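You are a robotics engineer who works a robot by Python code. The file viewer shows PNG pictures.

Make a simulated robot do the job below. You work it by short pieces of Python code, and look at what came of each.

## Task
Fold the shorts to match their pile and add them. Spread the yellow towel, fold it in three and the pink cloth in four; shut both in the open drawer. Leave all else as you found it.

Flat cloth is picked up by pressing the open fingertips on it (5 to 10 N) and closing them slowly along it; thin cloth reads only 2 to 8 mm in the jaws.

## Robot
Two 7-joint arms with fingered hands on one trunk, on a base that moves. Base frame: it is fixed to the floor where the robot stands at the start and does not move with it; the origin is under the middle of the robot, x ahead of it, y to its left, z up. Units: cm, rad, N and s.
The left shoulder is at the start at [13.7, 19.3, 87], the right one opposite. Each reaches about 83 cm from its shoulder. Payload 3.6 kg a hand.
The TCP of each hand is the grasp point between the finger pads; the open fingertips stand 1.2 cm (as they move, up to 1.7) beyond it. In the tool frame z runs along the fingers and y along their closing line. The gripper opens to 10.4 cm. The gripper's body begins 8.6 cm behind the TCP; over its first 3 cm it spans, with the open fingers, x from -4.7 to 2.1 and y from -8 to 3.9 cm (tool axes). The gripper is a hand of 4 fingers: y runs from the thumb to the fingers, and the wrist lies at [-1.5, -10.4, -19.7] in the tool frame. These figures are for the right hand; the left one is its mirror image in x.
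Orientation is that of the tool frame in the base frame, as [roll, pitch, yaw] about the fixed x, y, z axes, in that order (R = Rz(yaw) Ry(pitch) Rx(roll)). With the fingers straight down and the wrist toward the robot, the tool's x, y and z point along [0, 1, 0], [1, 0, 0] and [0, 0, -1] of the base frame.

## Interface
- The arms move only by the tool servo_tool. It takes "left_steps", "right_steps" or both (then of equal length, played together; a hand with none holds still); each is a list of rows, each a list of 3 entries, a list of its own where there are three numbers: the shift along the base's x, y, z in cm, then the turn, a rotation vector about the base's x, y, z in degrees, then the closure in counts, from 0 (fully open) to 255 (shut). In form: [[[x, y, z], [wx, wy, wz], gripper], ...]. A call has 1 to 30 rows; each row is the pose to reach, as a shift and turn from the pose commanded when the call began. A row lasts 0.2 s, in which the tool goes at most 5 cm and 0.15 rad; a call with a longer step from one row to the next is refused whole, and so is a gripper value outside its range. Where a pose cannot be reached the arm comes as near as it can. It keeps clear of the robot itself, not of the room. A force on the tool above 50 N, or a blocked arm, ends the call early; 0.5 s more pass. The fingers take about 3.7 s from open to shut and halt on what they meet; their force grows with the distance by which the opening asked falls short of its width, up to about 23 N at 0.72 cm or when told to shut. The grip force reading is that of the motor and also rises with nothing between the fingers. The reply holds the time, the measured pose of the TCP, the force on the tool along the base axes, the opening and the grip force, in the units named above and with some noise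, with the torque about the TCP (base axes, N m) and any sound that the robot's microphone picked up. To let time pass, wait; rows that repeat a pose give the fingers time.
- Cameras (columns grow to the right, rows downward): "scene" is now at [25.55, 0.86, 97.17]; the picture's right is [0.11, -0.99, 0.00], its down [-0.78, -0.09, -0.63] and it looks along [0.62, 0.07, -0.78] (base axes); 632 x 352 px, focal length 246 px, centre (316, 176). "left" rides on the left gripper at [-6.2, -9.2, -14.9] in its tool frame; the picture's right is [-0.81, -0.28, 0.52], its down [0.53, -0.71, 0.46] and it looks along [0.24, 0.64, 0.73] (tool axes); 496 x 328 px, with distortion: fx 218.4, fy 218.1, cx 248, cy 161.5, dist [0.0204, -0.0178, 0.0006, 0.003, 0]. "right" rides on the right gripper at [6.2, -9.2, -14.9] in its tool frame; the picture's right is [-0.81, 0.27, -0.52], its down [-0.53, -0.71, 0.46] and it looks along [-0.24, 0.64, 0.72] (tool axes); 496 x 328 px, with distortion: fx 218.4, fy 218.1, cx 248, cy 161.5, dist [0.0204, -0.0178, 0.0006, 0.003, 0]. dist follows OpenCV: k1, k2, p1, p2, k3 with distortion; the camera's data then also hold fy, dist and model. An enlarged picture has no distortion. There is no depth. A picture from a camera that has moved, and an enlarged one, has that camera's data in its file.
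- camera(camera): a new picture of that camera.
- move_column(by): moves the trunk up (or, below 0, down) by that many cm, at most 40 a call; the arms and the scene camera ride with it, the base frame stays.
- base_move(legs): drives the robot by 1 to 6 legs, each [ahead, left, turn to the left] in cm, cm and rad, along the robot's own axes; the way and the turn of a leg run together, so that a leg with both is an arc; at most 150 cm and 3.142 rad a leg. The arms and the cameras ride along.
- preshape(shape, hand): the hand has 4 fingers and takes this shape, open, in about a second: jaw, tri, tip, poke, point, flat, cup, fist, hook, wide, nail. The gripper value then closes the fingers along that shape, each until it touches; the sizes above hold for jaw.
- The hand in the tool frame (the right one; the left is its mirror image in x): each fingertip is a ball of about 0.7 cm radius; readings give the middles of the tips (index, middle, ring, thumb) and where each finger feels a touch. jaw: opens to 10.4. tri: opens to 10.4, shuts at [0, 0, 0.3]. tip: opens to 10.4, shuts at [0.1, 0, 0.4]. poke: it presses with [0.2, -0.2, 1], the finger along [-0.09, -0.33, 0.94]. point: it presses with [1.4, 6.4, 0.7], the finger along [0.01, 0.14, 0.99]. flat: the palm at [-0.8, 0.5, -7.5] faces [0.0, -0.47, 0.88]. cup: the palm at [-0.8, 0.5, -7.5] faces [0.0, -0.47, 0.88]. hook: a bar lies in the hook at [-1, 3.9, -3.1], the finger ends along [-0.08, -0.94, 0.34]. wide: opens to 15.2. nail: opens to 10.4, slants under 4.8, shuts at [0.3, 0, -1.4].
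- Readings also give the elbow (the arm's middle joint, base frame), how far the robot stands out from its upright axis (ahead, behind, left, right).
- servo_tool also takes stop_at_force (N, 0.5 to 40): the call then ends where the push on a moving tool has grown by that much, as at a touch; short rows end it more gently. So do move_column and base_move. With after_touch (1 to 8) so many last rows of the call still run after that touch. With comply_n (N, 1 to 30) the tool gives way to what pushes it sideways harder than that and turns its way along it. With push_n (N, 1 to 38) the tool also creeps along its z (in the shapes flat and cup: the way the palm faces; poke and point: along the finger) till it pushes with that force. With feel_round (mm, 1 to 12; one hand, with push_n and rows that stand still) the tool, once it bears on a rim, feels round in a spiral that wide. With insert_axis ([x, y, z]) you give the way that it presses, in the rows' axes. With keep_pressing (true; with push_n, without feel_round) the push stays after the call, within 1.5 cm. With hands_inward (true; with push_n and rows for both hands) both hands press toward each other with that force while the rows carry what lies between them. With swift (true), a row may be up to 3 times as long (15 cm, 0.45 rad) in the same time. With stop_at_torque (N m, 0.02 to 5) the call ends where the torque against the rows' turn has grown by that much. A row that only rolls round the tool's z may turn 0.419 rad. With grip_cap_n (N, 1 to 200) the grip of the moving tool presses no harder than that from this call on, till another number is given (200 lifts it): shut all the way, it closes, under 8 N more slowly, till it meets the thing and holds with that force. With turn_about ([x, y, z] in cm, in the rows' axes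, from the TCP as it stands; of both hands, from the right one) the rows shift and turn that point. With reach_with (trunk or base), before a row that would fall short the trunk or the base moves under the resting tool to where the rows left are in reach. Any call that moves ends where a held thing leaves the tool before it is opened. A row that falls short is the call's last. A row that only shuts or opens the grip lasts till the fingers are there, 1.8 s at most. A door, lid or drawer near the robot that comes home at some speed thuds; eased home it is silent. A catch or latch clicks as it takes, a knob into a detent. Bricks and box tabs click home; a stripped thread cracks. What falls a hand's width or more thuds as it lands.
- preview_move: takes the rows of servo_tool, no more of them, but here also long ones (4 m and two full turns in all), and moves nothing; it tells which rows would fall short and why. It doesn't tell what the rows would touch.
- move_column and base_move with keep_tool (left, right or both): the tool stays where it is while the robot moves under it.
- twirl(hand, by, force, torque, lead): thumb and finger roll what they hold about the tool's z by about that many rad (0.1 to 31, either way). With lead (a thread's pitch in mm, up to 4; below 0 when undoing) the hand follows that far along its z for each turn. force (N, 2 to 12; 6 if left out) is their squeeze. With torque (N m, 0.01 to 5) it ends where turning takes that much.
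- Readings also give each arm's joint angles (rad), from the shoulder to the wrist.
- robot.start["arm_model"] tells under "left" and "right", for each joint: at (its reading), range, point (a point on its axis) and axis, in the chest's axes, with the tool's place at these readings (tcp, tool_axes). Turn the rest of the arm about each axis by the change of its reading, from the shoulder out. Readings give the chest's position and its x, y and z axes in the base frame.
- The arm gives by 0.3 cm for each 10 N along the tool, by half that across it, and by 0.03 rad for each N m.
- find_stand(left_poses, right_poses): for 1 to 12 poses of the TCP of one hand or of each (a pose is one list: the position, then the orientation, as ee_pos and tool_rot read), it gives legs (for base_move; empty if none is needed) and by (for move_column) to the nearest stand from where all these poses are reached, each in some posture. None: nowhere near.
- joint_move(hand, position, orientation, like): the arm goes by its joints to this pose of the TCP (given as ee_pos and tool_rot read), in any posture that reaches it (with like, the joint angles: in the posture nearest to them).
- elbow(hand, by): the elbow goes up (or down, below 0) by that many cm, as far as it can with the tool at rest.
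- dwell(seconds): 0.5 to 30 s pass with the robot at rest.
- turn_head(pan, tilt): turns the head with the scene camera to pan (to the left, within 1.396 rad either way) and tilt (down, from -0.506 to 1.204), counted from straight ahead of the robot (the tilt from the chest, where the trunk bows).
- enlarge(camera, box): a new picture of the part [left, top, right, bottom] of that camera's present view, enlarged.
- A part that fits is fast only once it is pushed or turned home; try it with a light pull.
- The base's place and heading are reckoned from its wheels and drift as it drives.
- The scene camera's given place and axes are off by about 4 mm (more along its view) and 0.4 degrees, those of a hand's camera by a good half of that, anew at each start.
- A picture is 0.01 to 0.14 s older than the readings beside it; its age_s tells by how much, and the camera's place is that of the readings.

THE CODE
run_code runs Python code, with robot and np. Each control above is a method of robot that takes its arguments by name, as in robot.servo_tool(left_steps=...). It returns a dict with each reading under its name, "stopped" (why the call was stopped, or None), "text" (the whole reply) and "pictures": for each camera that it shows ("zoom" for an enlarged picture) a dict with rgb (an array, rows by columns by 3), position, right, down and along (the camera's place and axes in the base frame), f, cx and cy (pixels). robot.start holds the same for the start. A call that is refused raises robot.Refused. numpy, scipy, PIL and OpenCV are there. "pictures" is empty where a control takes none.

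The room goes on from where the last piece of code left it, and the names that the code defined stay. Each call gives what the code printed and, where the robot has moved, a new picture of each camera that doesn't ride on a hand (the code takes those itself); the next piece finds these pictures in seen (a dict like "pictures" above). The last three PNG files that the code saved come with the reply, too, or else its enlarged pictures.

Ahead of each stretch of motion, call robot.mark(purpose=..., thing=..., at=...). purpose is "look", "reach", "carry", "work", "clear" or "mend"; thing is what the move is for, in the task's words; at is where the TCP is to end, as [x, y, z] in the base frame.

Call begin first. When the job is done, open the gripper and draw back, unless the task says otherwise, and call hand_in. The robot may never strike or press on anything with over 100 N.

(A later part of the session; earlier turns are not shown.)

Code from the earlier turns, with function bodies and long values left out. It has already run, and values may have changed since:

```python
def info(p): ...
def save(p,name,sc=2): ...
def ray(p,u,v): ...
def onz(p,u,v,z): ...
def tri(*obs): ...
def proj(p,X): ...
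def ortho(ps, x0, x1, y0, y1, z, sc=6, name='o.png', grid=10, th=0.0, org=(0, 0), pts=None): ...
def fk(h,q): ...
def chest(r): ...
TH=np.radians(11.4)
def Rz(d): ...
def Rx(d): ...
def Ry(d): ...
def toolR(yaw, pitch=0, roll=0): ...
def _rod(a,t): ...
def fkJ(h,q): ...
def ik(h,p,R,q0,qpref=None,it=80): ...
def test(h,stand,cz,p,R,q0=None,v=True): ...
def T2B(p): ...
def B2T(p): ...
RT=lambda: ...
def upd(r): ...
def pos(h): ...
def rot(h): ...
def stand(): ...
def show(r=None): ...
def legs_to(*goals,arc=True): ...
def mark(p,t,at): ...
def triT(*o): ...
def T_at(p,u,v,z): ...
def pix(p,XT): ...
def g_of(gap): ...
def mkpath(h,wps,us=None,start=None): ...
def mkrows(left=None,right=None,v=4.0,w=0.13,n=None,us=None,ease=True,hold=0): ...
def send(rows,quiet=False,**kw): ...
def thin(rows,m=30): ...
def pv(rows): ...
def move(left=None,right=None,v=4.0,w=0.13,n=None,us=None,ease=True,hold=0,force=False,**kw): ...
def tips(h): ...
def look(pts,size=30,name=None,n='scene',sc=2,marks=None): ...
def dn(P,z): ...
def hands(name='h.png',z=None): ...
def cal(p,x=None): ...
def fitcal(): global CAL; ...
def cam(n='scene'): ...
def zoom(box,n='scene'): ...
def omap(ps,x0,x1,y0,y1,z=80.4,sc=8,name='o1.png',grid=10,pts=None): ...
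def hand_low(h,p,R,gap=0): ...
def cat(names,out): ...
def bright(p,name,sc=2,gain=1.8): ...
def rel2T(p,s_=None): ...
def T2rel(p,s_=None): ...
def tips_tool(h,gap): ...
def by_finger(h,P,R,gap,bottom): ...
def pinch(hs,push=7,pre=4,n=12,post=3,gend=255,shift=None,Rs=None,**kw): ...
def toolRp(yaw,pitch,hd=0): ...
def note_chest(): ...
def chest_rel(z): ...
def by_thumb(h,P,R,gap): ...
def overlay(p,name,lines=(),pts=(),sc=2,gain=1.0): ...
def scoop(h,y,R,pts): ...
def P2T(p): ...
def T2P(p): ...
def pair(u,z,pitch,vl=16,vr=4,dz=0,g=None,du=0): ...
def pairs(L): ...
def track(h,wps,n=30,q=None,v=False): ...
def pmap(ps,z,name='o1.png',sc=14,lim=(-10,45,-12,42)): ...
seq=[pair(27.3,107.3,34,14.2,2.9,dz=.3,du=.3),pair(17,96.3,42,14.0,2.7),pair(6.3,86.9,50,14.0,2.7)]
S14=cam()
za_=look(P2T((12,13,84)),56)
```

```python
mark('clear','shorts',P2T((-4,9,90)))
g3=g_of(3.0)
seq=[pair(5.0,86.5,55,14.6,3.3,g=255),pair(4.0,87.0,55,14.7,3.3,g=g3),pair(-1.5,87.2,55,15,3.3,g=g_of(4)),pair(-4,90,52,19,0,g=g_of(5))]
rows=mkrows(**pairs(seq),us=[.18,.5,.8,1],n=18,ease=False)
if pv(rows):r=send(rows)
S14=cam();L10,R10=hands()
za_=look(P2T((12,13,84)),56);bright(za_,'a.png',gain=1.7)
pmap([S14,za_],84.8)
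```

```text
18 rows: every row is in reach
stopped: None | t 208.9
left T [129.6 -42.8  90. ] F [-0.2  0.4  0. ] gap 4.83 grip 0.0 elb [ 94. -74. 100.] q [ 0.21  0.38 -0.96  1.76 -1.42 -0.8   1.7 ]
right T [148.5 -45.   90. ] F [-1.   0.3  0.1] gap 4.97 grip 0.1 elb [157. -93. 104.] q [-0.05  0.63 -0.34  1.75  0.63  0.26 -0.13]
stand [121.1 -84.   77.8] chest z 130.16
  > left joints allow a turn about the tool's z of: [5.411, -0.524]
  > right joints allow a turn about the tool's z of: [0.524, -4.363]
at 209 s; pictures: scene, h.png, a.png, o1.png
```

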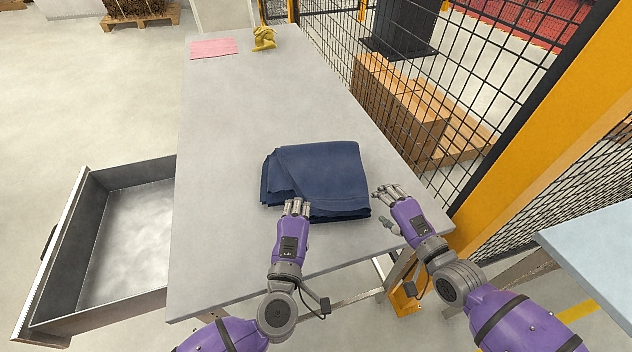

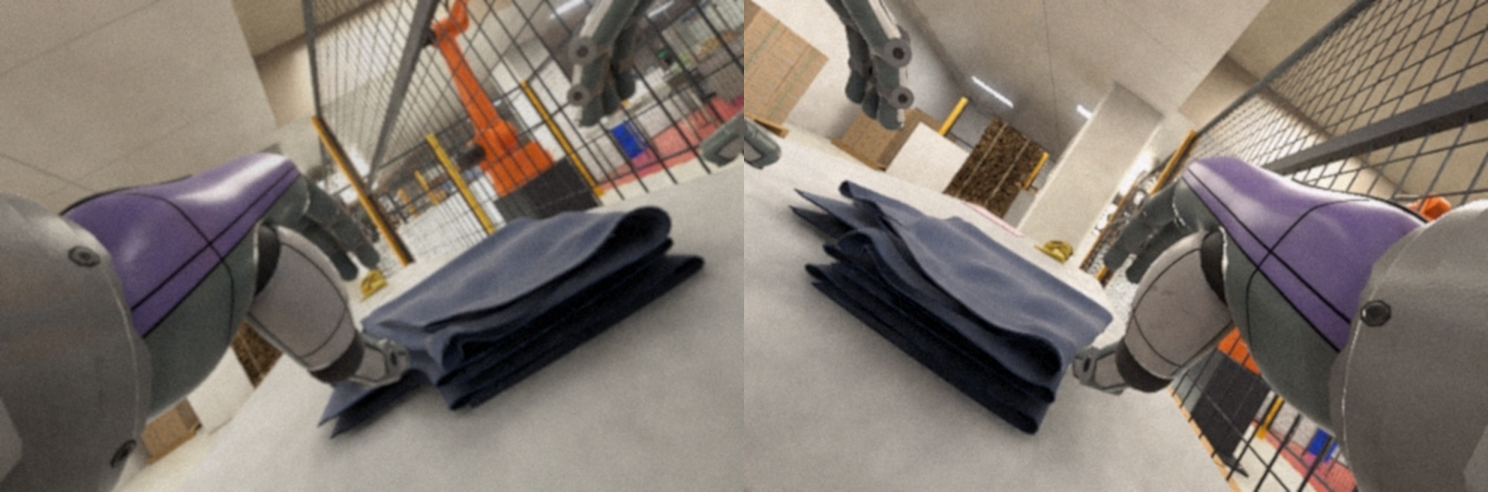

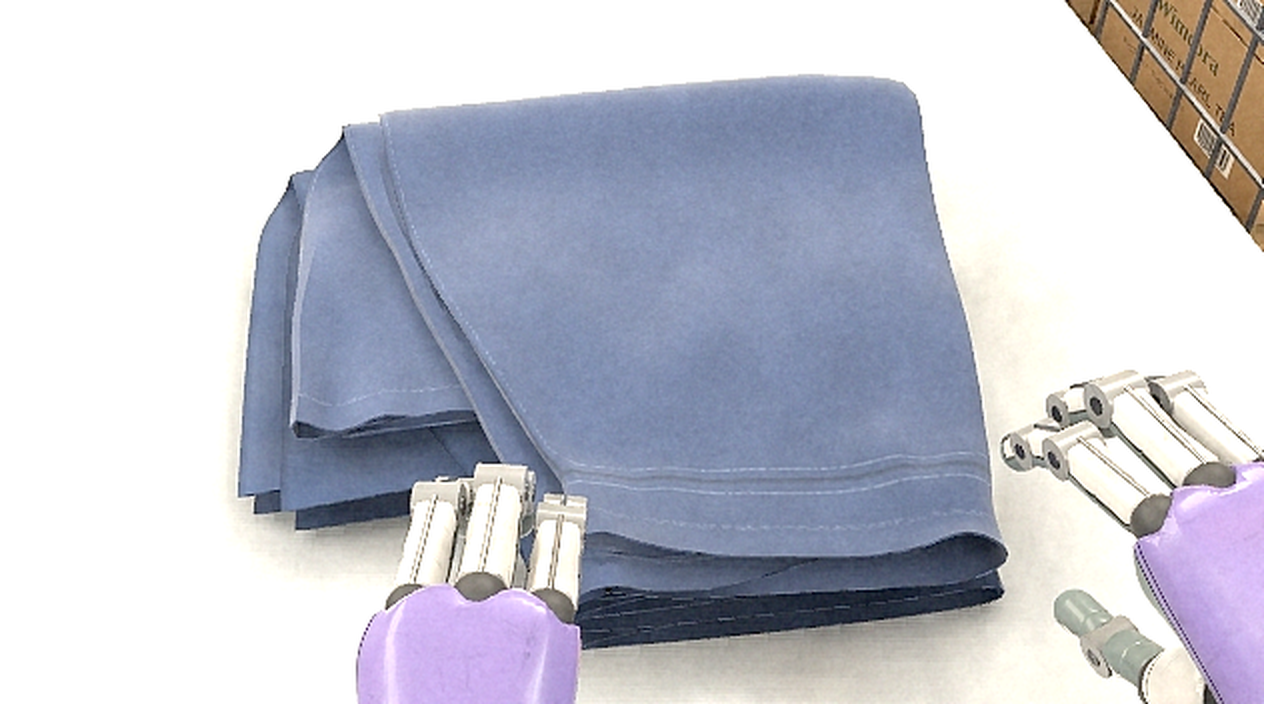

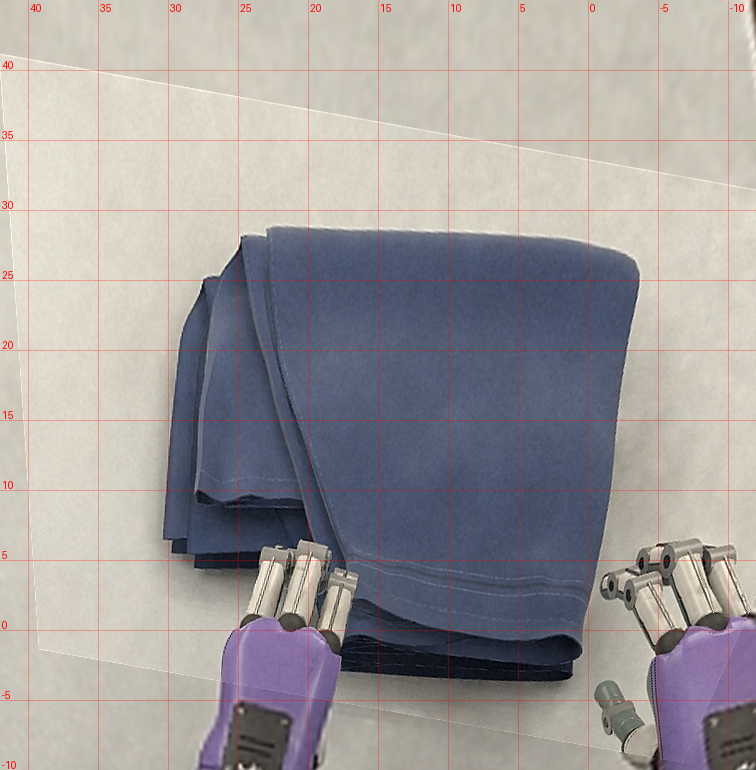

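```python
mark('reach','yellow towel',[128,76,95])
L=legs_to((100,-102,55),(52,-88,3));print(L)
r=upd(robot.base_move(legs=L));show(r)
upd(robot.turn_head(pan=0.55,tilt=0.95))
S15=cam();save(S15,'a.png')
```

```text
[[-25.11, 12.25, -0.3981], [-36.43, 36.76, -0.9076]]
stopped: None | t 214.2
left T [ 94.8 -85.3  90. ] F [0.1 0.5 0.1] gap 4.87 grip 0.1 elb [ 54. -61. 100.] q [ 0.21  0.38 -0.96  1.76 -1.42 -0.8   1.7 ]
right T [  98.5 -103.9   90. ] F [0.5 0.8 0.4] gap 4.97 grip 0.0 elb [  55. -127.  104.] q [-0.05  0.63 -0.34  1.75  0.63  0.26 -0.13]
stand [ 53.2 -89.9   5.4] chest z 130.16
at 216 s; pictures: scene, a.png
```

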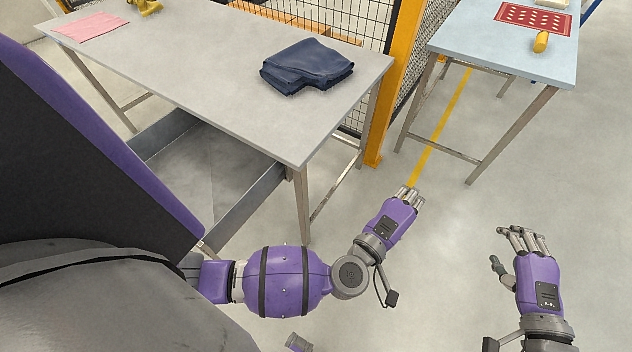

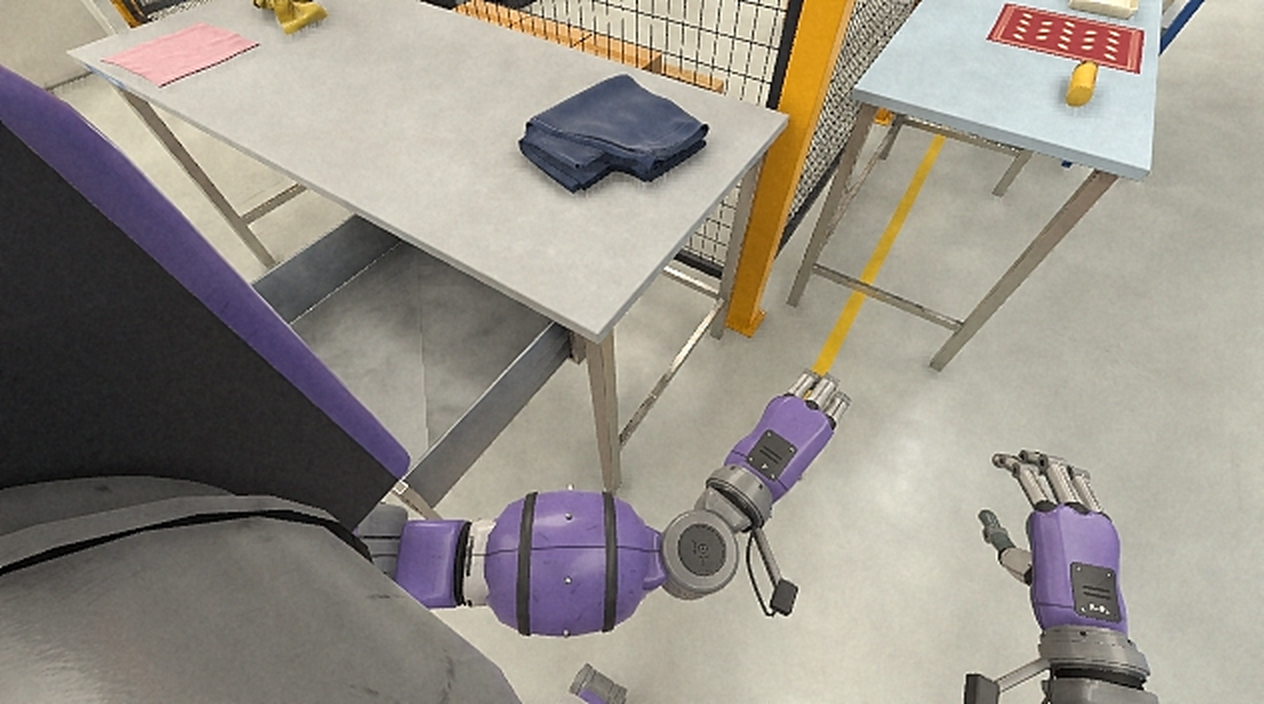

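```python
ORG=np.zeros(2)
def T2B(p):
    p=np.array(p,float);q=p.copy();c,s_=np.cos(TH),np.sin(TH);q[...,0]=c*p[...,0]-s_*p[...,1]+ORG[0];q[...,1]=s_*p[...,0]+c*p[...,1]+ORG[1];return q
def B2T(p):
    p=np.array(p,float);q=p.copy();x=p[...,0]-ORG[0];y=p[...,1]-ORG[1];c,s_=np.cos(TH),np.sin(TH);q[...,0]=c*x+s_*y;q[...,1]=-s_*x+c*y;return q
def omap(ps,x0,x1,y0,y1,z=80.4,sc=8,name='o1.png',grid=10,pts=None): return ortho(ps,x0,x1,y0,y1,z,sc=sc,name=name,grid=grid,th=TH,org=ORG,pts=pts)
def anchor(meas,ref):
    # meas: points in present T, ref: their table-fixed places
    global TH,ORG
    B=T2B(np.array(meas,float)[:,:2]);Rf=np.array(ref,float)[:,:2];b0,r0_=B.mean(0),Rf.mean(0)
    H=(Rf-r0_).T@(B-b0);TH=np.arctan2(H[0,1]-H[1,0],H[0,0]+H[1,1]);c,s_=np.cos(TH),np.sin(TH);ORG=b0-np.array([[c,-s_],[s_,c]])@r0_
    print('TH',np.degrees(TH).round(2),'ORG',ORG.round(1),'res',(B2T(B)-Rf).round(1).tolist(),'stand',stand().round(1))
m=[T_at(S15,598/2,333/2,80),T_at(S15,789/2,115/2,80),T_at(S15,66/2,52/2,80)];print(m)
anchor(m,[(93.3,-57.3),(168.7,-57.3),(93.3,117)])
print('drawer corner',T_at(S15,401/2,483/2,76.7))
```

```text
[array([ 95. , -51.8,  80. ]), array([170.3, -46.5,  80. ]), array([ 82.6, 124.8,  80. ])]
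TH 15.27 ORG [-2.1 -0.4] res [[0.1, -1.0], [0.2, -0.8], [-0.3, 1.8]] stand [ 49.1 -93.5   1.6]
drawer corner [ 60.2 -49.3  76.7]
at 216 s; pictures: none, as the robot has not moved
```

```python
mark('reach','yellow towel',[128,76,95])
L=legs_to((38,-68,0),(38,30,0),(62,68,0));print(L)
r=upd(robot.base_move(legs=L));show(r)
upd(robot.turn_head(pan=0.1,tilt=0.85))
S16=cam();save(S16,'a.png')
```

```text
[[-10.74, 25.61, -0.0275], [0.0, 98.0, 0.0], [24.0, 38.0, 0.0]]
stopped: None | t 230.4
left T [100.   67.9  90. ] F [0.3 0.6 0.1] gap 4.87 grip 0.0 elb [ 61.  94. 100.] q [ 0.21  0.38 -0.96  1.76 -1.42 -0.8   1.7 ]
right T [102.6  49.1  90. ] F [0.5 0.3 0.1] gap 4.97 grip 0.0 elb [ 58.  29. 104.] q [-0.05  0.63 -0.34  1.75  0.63  0.26 -0.13]
stand [57.9 65.8  2.4] chest z 130.16
at 232 s; pictures: scene, a.png
```

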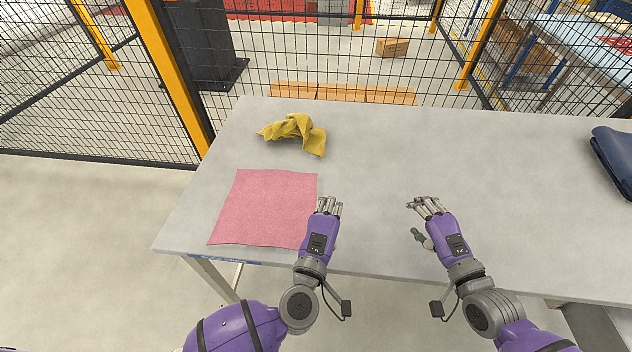

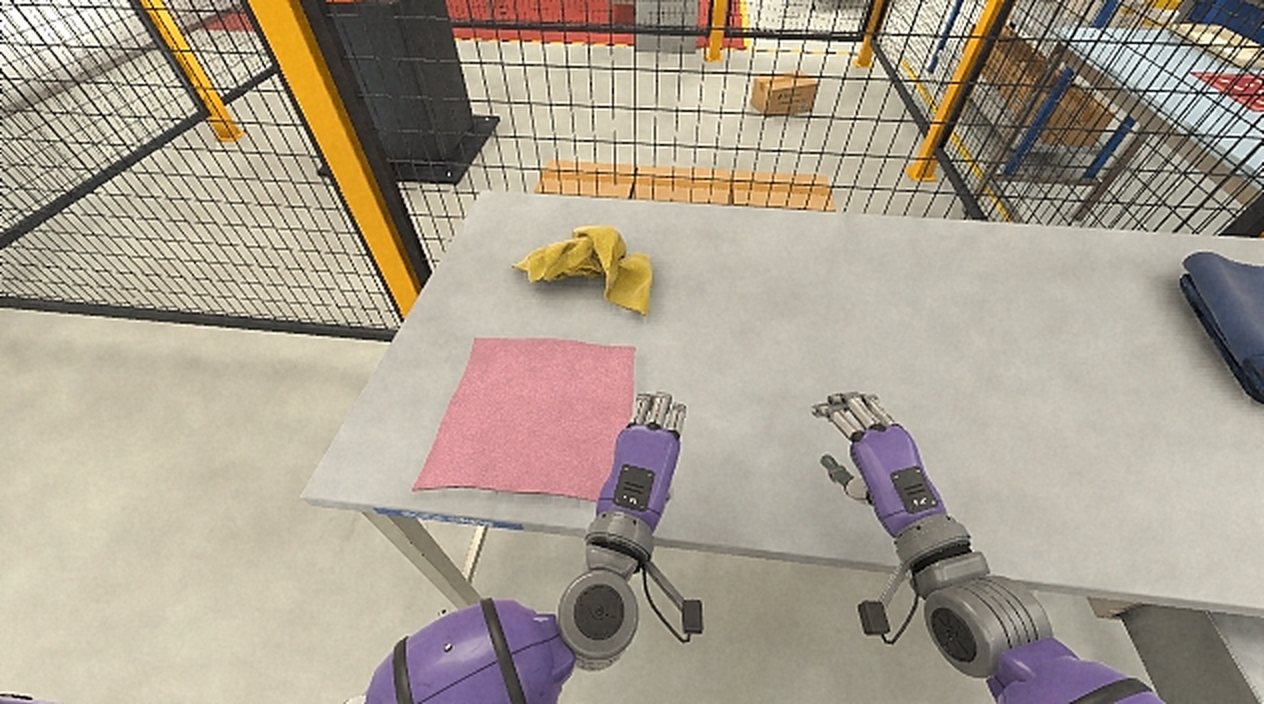

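```python
m=[T_at(S16,300/2,497/2,80),T_at(S16,480/2,192/2,80),T_at(S16,1100/2,591/2,80),T_at(S16,1100/2,228/2,80)];print(m)
def anchor2(nl,fl,nr,fr):
    global TH,ORG
    a=.5*(np.arctan2(nl[1]-nr[1],nl[0]-nr[0])+np.arctan2(fl[1]-fr[1],fl[0]-fr[0]))-np.pi/2
    B=T2B(np.array(nl[:2]));TH=TH+a;c,s_=np.cos(TH),np.sin(TH);ORG=B-np.array([[c,-s_],[s_,c]])@np.array([93.3,117.5]);print(np.degrees(a),stand().round(1))
anchor2(*m)
print([T_at(S16,300/2,497/2,80),T_at(S16,480/2,192/2,80),T_at(S16,1100/2,591/2,80),T_at(S16,1100/2,228/2,80)])
zy=look([143,91,84],42,'a.png')
omap([S16,zy],88,172,55,122,z=80.5,sc=9,grid=5)
```

```text
[array([ 89.9, 115. ,  80. ]), array([165. , 117.4,  80. ]), array([92.6, 16.4, 80. ]), array([169.6, -17.1,  80. ])]
1.7636770759794718 [59.8 69.3  0.7]
[array([ 93.3, 117.5,  80. ]), array([168.5, 117.6,  80. ]), array([93. , 18.9, 80. ]), array([168.9, -17. ,  80. ])]
at 232 s; pictures: a.png, o1.png
```

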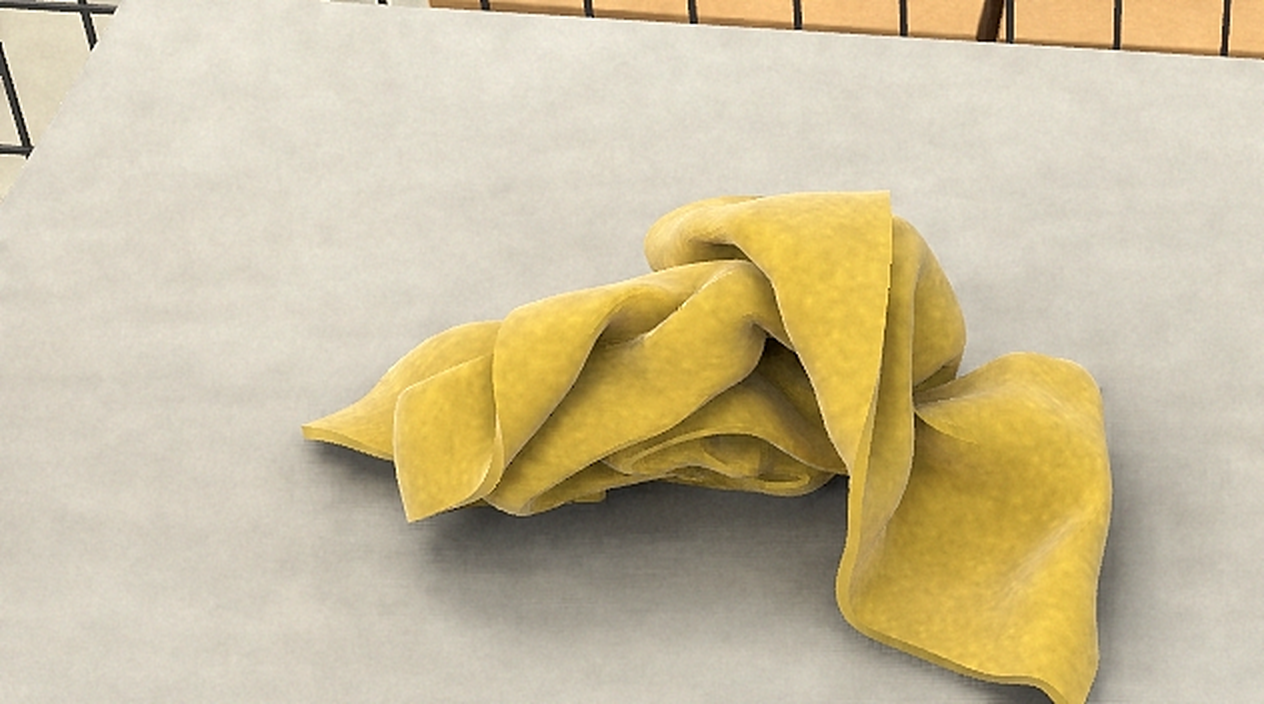

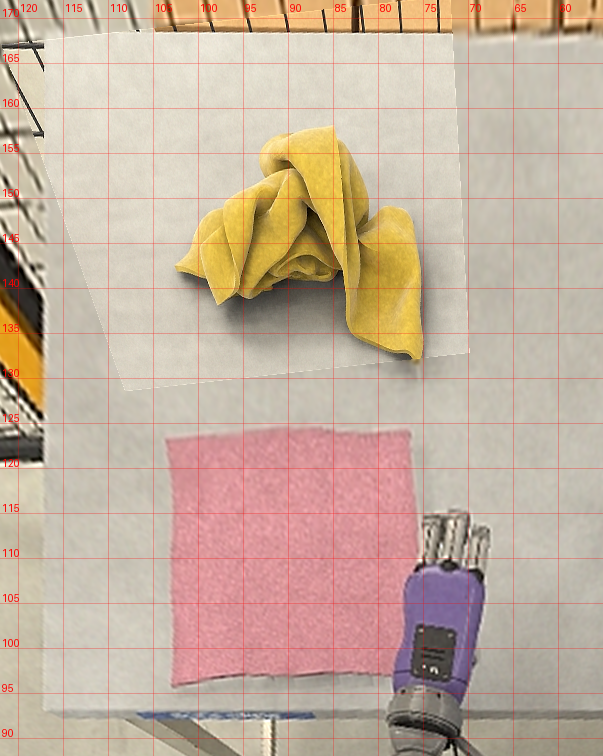

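```python
mark('reach','yellow towel',[128,72,95])
r=move(left=[(rel2T((56,27,103)),toolR(-25,15),g_of(6))],right=[(rel2T((52,-6,97)),toolR(25,12),g_of(6))],v=4)
L=legs_to((76,73,0));print(L)
r=upd(robot.base_move(legs=L));show(r)
upd(robot.turn_head(pan=0.2,tilt=0.85))
S17=cam();L17,R17=hands()
zy=look([141,88,84],42,'a.png')
```

```text
11 rows: every row is in reach
stopped: None | t 234.4
left T [115.5  97.  103. ] F [ 0.4 -0.   0. ] gap 5.88 grip 0.0 elb [ 76. 116. 124.] q [ 1.4   1.14 -1.41  1.64  1.31 -0.51  0.12]
right T [111.8  63.9  97. ] F [ 0.3 -0.2  0.7] gap 5.88 grip 0.0 elb [ 76.  44. 102.] q [ 0.59  0.23 -0.42  1.83  0.33 -1.22  0.1 ]
stand [59.8 69.3  0.7] chest z 130.13
  > left joints allow a turn about the tool's z of: [0.0, 0.0]
  > right joints allow a turn about the tool's z of: [1.571, -3.142]
[[16.21, 3.62, -0.0117]]
stopped: None | t 236.1
left T [131.5  99.9 103. ] F [ 0.5  0.3 -0.6] gap 5.88 grip 0.1 elb [ 92. 119. 124.] q [ 1.39  1.14 -1.41  1.64  1.3  -0.5   0.12]
right T [127.5  66.8  97. ] F [0.9 0.1 0.2] gap 5.88 grip 0.1 elb [ 91.  47. 102.] q [ 0.58  0.23 -0.41  1.83  0.33 -1.22  0.1 ]
stand [75.7 73.  -0. ] chest z 130.13
at 237 s; pictures: scene, h.png, a.png
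```

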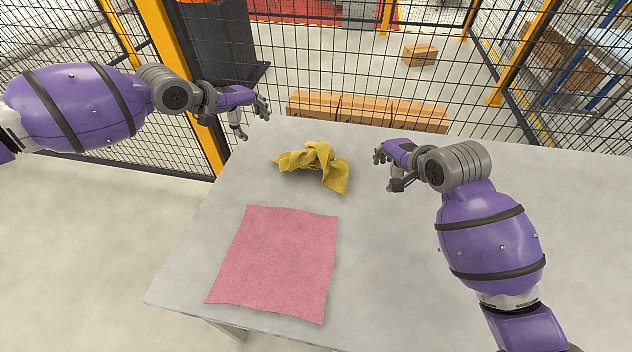

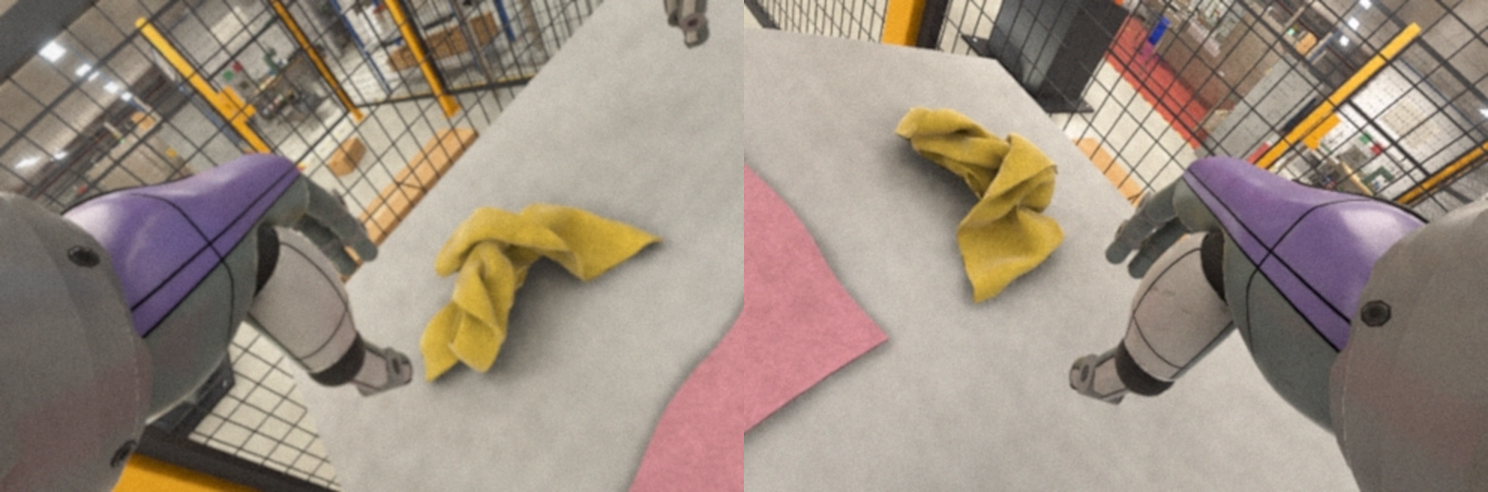

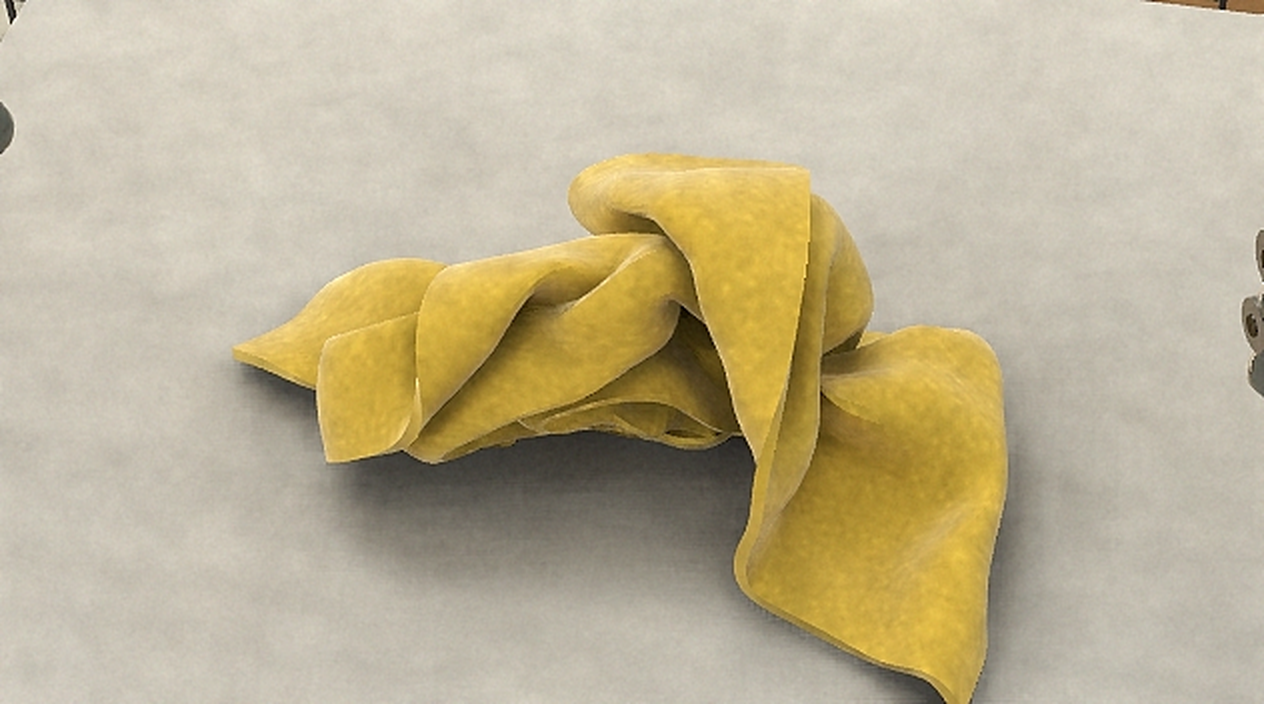

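```python
zl_=zoom([265,120,455,270],'left');bright(zl_,'b.png',gain=1.25)
zr_=zoom([70,60,250,215],'right');bright(zr_,'c.png',gain=1.25)
zy=look([138,84,84],44,'a.png')
```

```text
at 237 s; pictures: b.png, c.png, a.png
```

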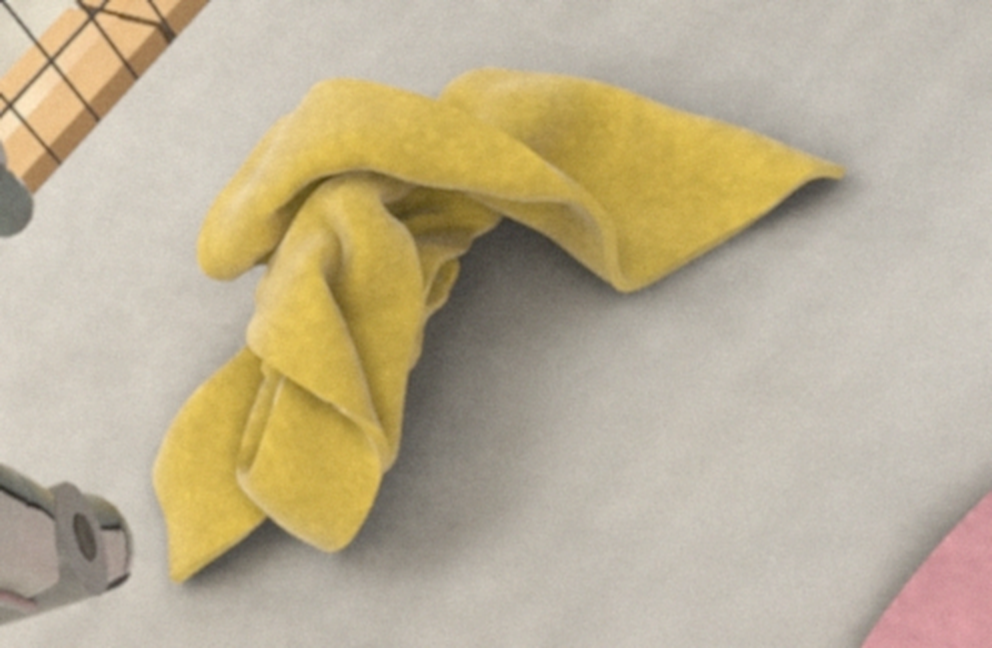

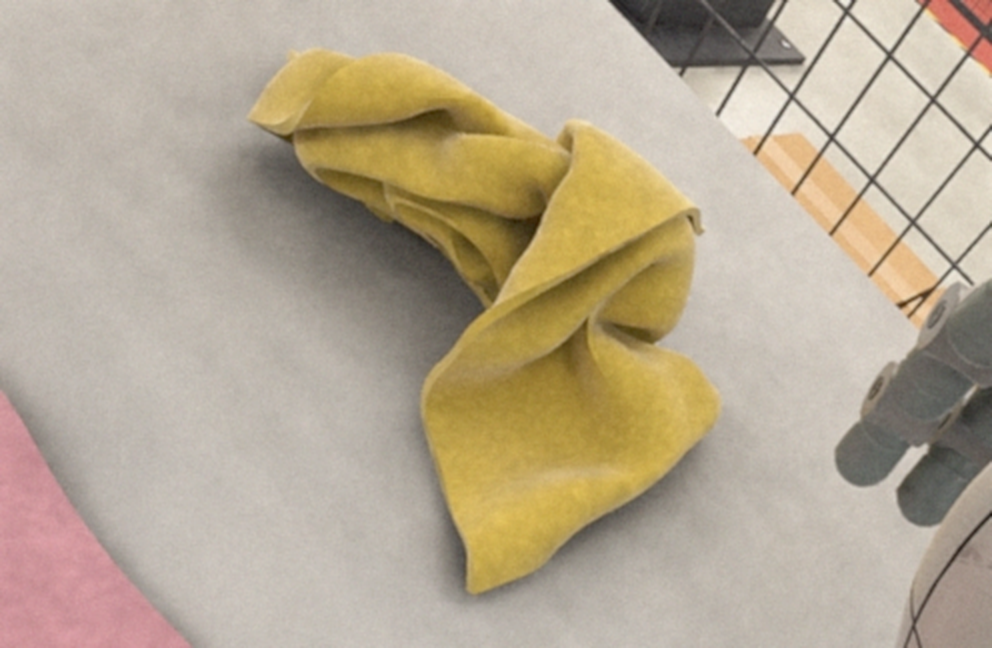

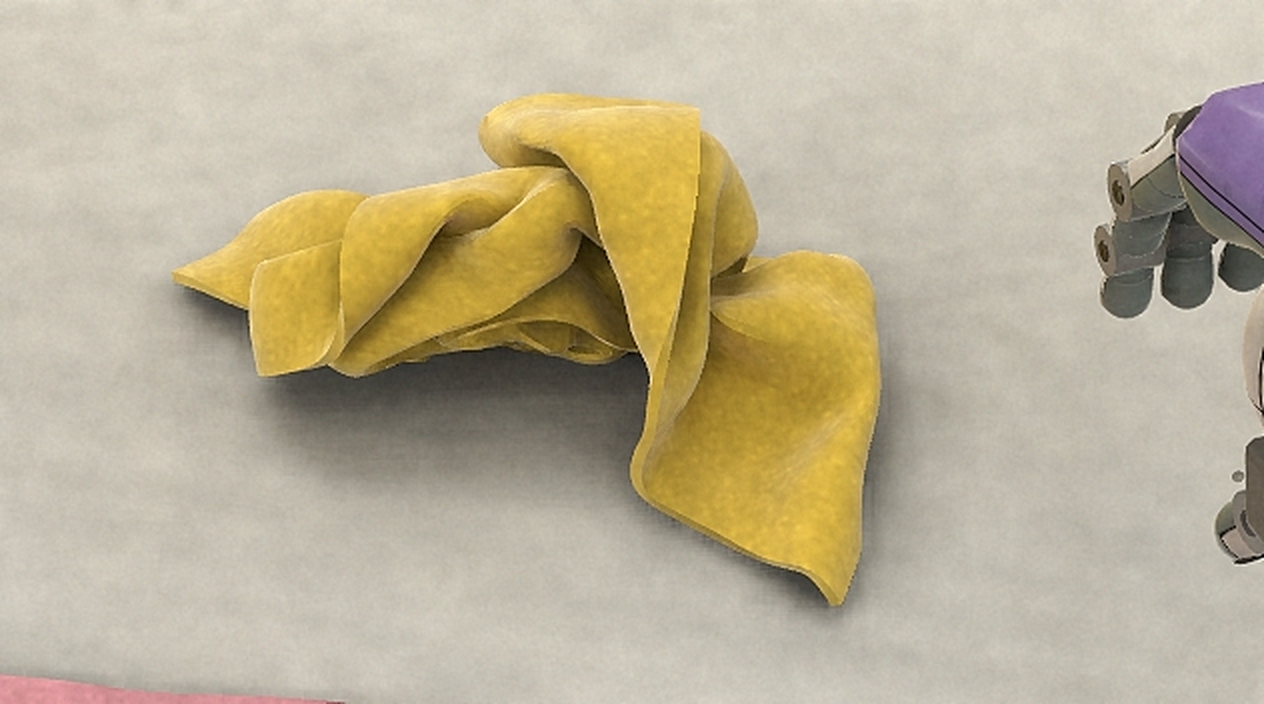

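```python
print('C1',triT((zy,838/2,604/2),(zl_,843/2,173/2),(zr_,472/2,592/2)))
print('bend near tip',triT((zy,812/2,570/2),(zl_,806/2,180/2)))
print('left bend',triT((zy,640/2,492/2),(zl_,625/2,291/2)),triT((zy,636/2,460/2),(zr_,424/2,400/2)))
print('right far',triT((zy,870/2,275/2),(zr_,718/2,402/2)))
print('top',triT((zy,699/2,110/2),(zr_,695/2,211/2)))
print('left corner',triT((zy,174/2,276/2),(zl_,175/2,580/2)))
# right hem: match along epipolar lines
for u,v in((861,552),(866,470),(880,385)):
    o,d=ray(zy,u/2,v/2);print((u,v),[(z,(pix(zr_,B2T(o+d*(z-o[2])/d[2]))[0]*2).round(0).tolist()) for z in(80.5,81.5,82.5,83.5)])
```

```text
C1 (array([131.5,  75.5,  80.2]), [0.03, 0.21, 0.18])
bend near tip (array([132.2,  76.6,  80.9]), [0.02, 0.02])
left bend (array([134.9,  83. ,  80.4]), [0.11, 0.11]) (array([135.1,  83.2,  80.9]), [0.57, 0.57])
right far (array([143.2,  76.2,  84.2]), [0.08, 0.08])
top (array([146.1,  83.2,  88.1]), [0.18, 0.18])
left corner (array([141.4, 102.3,  80.9]), [0.14, 0.14])
(861, 552) [(80.5, [536.0, 568.0]), (81.5, [528.0, 564.0]), (82.5, [521.0, 560.0]), (83.5, [513.0, 555.0])]
(866, 470) [(80.5, [602.0, 520.0]), (81.5, [597.0, 516.0]), (82.5, [592.0, 511.0]), (83.5, [586.0, 506.0])]
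(880, 385) [(80.5, [670.0, 481.0]), (81.5, [667.0, 476.0]), (82.5, [663.0, 471.0]), (83.5, [659.0, 466.0])]
at 237 s; pictures: none, as the robot has not moved
```

```python
mark('reach','yellow towel',[134.5,76.3,81.4])
r=upd(robot.move_column(by=-7));show(r);note_chest()
RY=toolR(68,4);gY=g_of(4.6)
r=move(right=[((133.5,75,87.5),RY,gY),((134.5,76.3,83.6),)],v=3)
print(tips('right').round(1))
zy=look([135,78,82],24);bright(zy,'a.png',gain=1.2);L17,R17=hands(z=80.7)
```

```text
stopped: None | t 238.6
left T [131.5  99.9  96.2] F [ 0.2  0.  -0.5] gap 5.88 grip 0.0 elb [ 92. 120. 112.] q [ 1.06  1.15 -0.72  1.82  1.16 -0.72  0.1 ]
right T [127.5  66.8  90.1] F [ 0.1  0.4 -0.6] gap 5.88 grip 0.0 elb [93. 46. 94.] q [ 0.71  0.26 -0.42  2.    0.3  -1.29  0.14]
stand [75.7 73.  -0. ] chest z 122.73
[(88.42, 12.57, 44.66), (113.67, 6.34, 31.08), (np.float64(122.73000000000003), np.float64(3.7094842124059015), np.float64(23.347076426398846)), (np.float64(124.95), np.float64(3.14157591445635), np.float64(20.591330011941)), (np.float64(130.15), np.float64(0.2987617479131107), np.float64(11.145431407347644))]
10 rows: every row is in reach
stopped: None | t 241.0
left T [131.5  99.9  96. ] F [ 0.3  0.2 -0.4] gap 5.88 grip 0.0 elb [ 92. 120. 112.] q [ 1.06  1.15 -0.73  1.82  1.16 -0.72  0.1 ]
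right T [134.4  76.3  83.5] F [0.7 0.4 0.5] gap 4.65 grip 0.1 elb [105.  53. 102.] q [ 1.2   0.07 -0.62  1.03  0.96 -1.16 -0.79]
stand [75.7 73.  -0. ] chest z 122.74
  > right joints allow a turn about the tool's z of: [2.269, -0.524]
[[135.1  79.3  83.4]
 [136.6  78.8  83.4]
 [138.1  78.1  83.7]
 [133.3  73.4  83. ]]
at 241 s; pictures: scene, a.png, h.png
```

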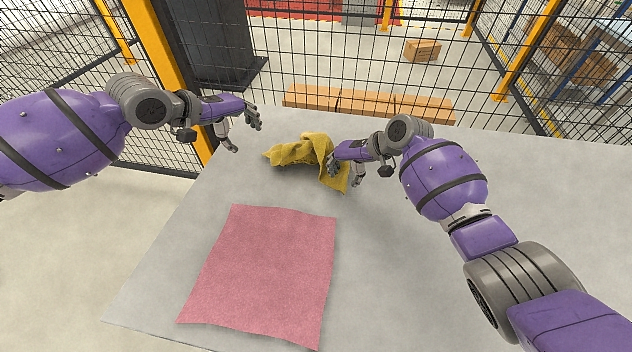

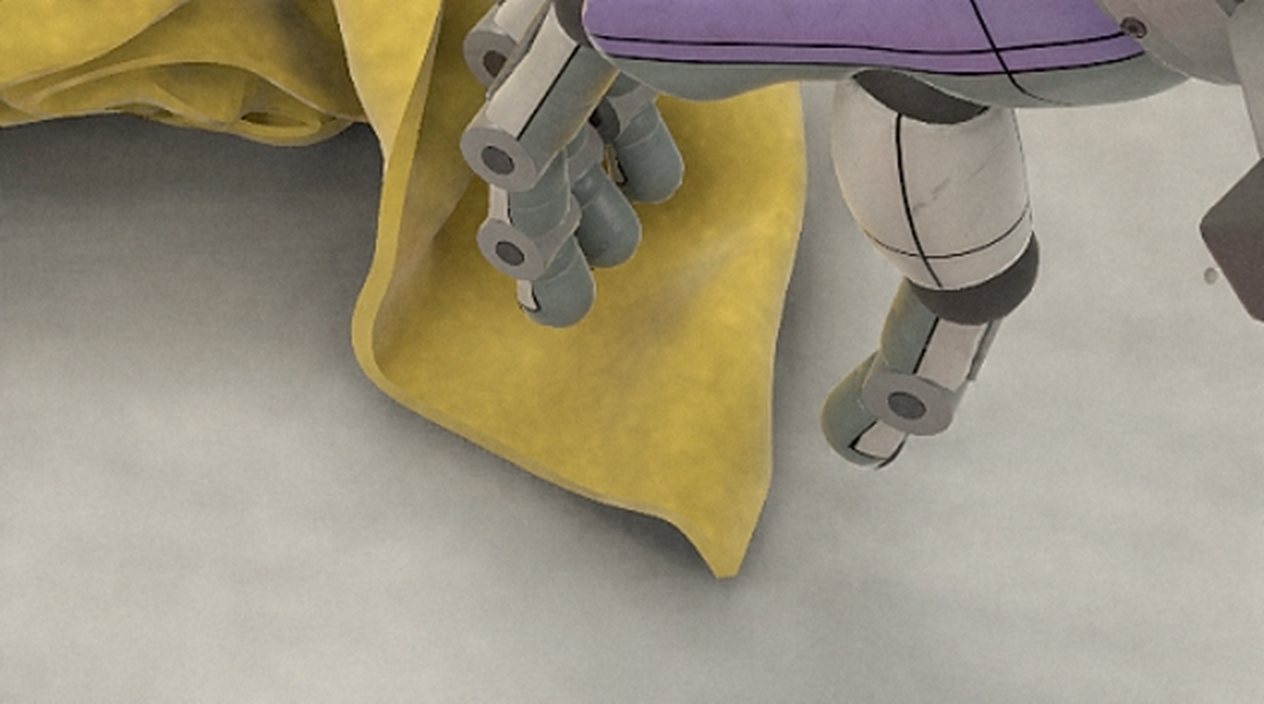

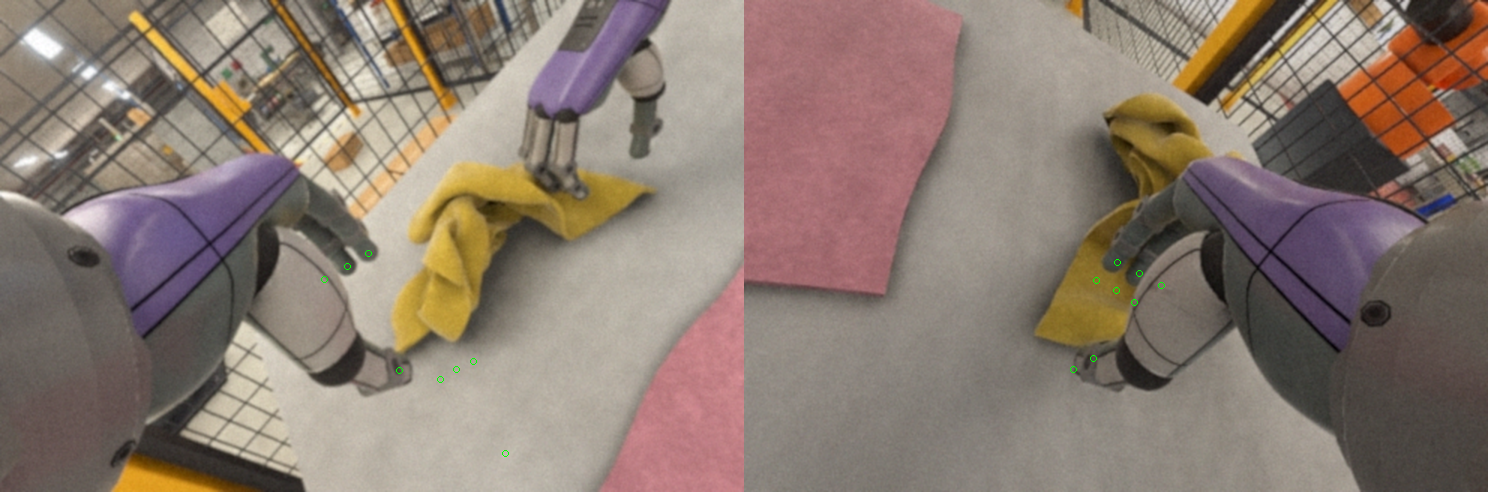

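```python
mark('work','yellow towel',[135.2,77.9,81.3])
r=move(right=[((134.5,76.3,80.7),)],v=.8,stop_at_force=2)
r=pinch(['right'],push=5,pre=2,n=9,post=3,shift={'right':(.6,1.5,0)})
zy=look([135,78,82],24);bright(zy,'a.png',gain=1.2)
r=move(right=[((135.5,78,85),None),((137,79.5,93),toolR(55,8))],v=3)
zy=look([138,82,88],44);bright(zy,'b.png',gain=1.2);L17,R17=hands()
```

```text
6 rows: every row is in reach
stopped: stopped in row 6 (right hand): the force on the tool changed by as much as was asked; the commanded pose now lies on the row's line, as far along as the tool got | t 242.9
left T [131.5  99.9  96. ] F [ 0.2  0.1 -0.4] gap 5.88 grip 0.0 elb [ 92. 120. 112.] q [ 1.06  1.15 -0.73  1.82  1.16 -0.72  0.1 ]
right T [134.5  76.3  81.4] F [0.2 0.4 0.6] gap 4.65 grip 0.0 elb [105.  53. 102.] q [ 1.19  0.05 -0.61  0.96  0.97 -1.11 -0.85]
stand [75.7 73.  -0. ] chest z 122.74
  > right joints allow a turn about the tool's z of: [2.269, -0.349]
  > stopped in row 6 (right hand): the force on the tool changed by as much as was asked; the commanded pose now lies on the row's line, as far along as the tool got
stopped: None | t 246.2
left T [131.5  99.9  96. ] F [ 0.2  0.3 -0.1] gap 5.88 grip 0.1 elb [ 92. 120. 112.] q [ 1.06  1.15 -0.73  1.82  1.16 -0.72  0.1 ]
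right T [135.1  77.8  81.3] F [1.  0.4 5.2] gap 1.05 grip 22.7 elb [106.  55. 102.] q [ 1.23  0.01 -0.62  0.87  0.96 -1.08 -0.87]
stand [75.7 73.  -0. ] chest z 122.74
  > left_mean force: [0.15, 0.27, -0.16]
  > right_mean force: [0.61, -0.11, 5.09]
  > right joints allow a turn about the tool's z of: [2.094, -0.349]
7 rows: every row is in reach
stopped: None | t 248.1
left T [131.5  99.9  96. ] F [ 0.2  0.4 -0.1] gap 5.88 grip 0.2 elb [ 92. 120. 112.] q [ 1.06  1.15 -0.73  1.82  1.16 -0.72  0.1 ]
right T [137.   79.5  92.8] F [ 0.3  0.1 -0.3] gap 0.88 grip 23.1 elb [106.  54. 104.] q [ 1.27  0.03 -0.59  1.2   0.78 -1.2  -0.39]
stand [75.7 73.  -0. ] chest z 122.74
  > right joints allow a turn about the tool's z of: [2.094, -0.698]
at 248 s; pictures: scene, a.png, b.png, h.png
```

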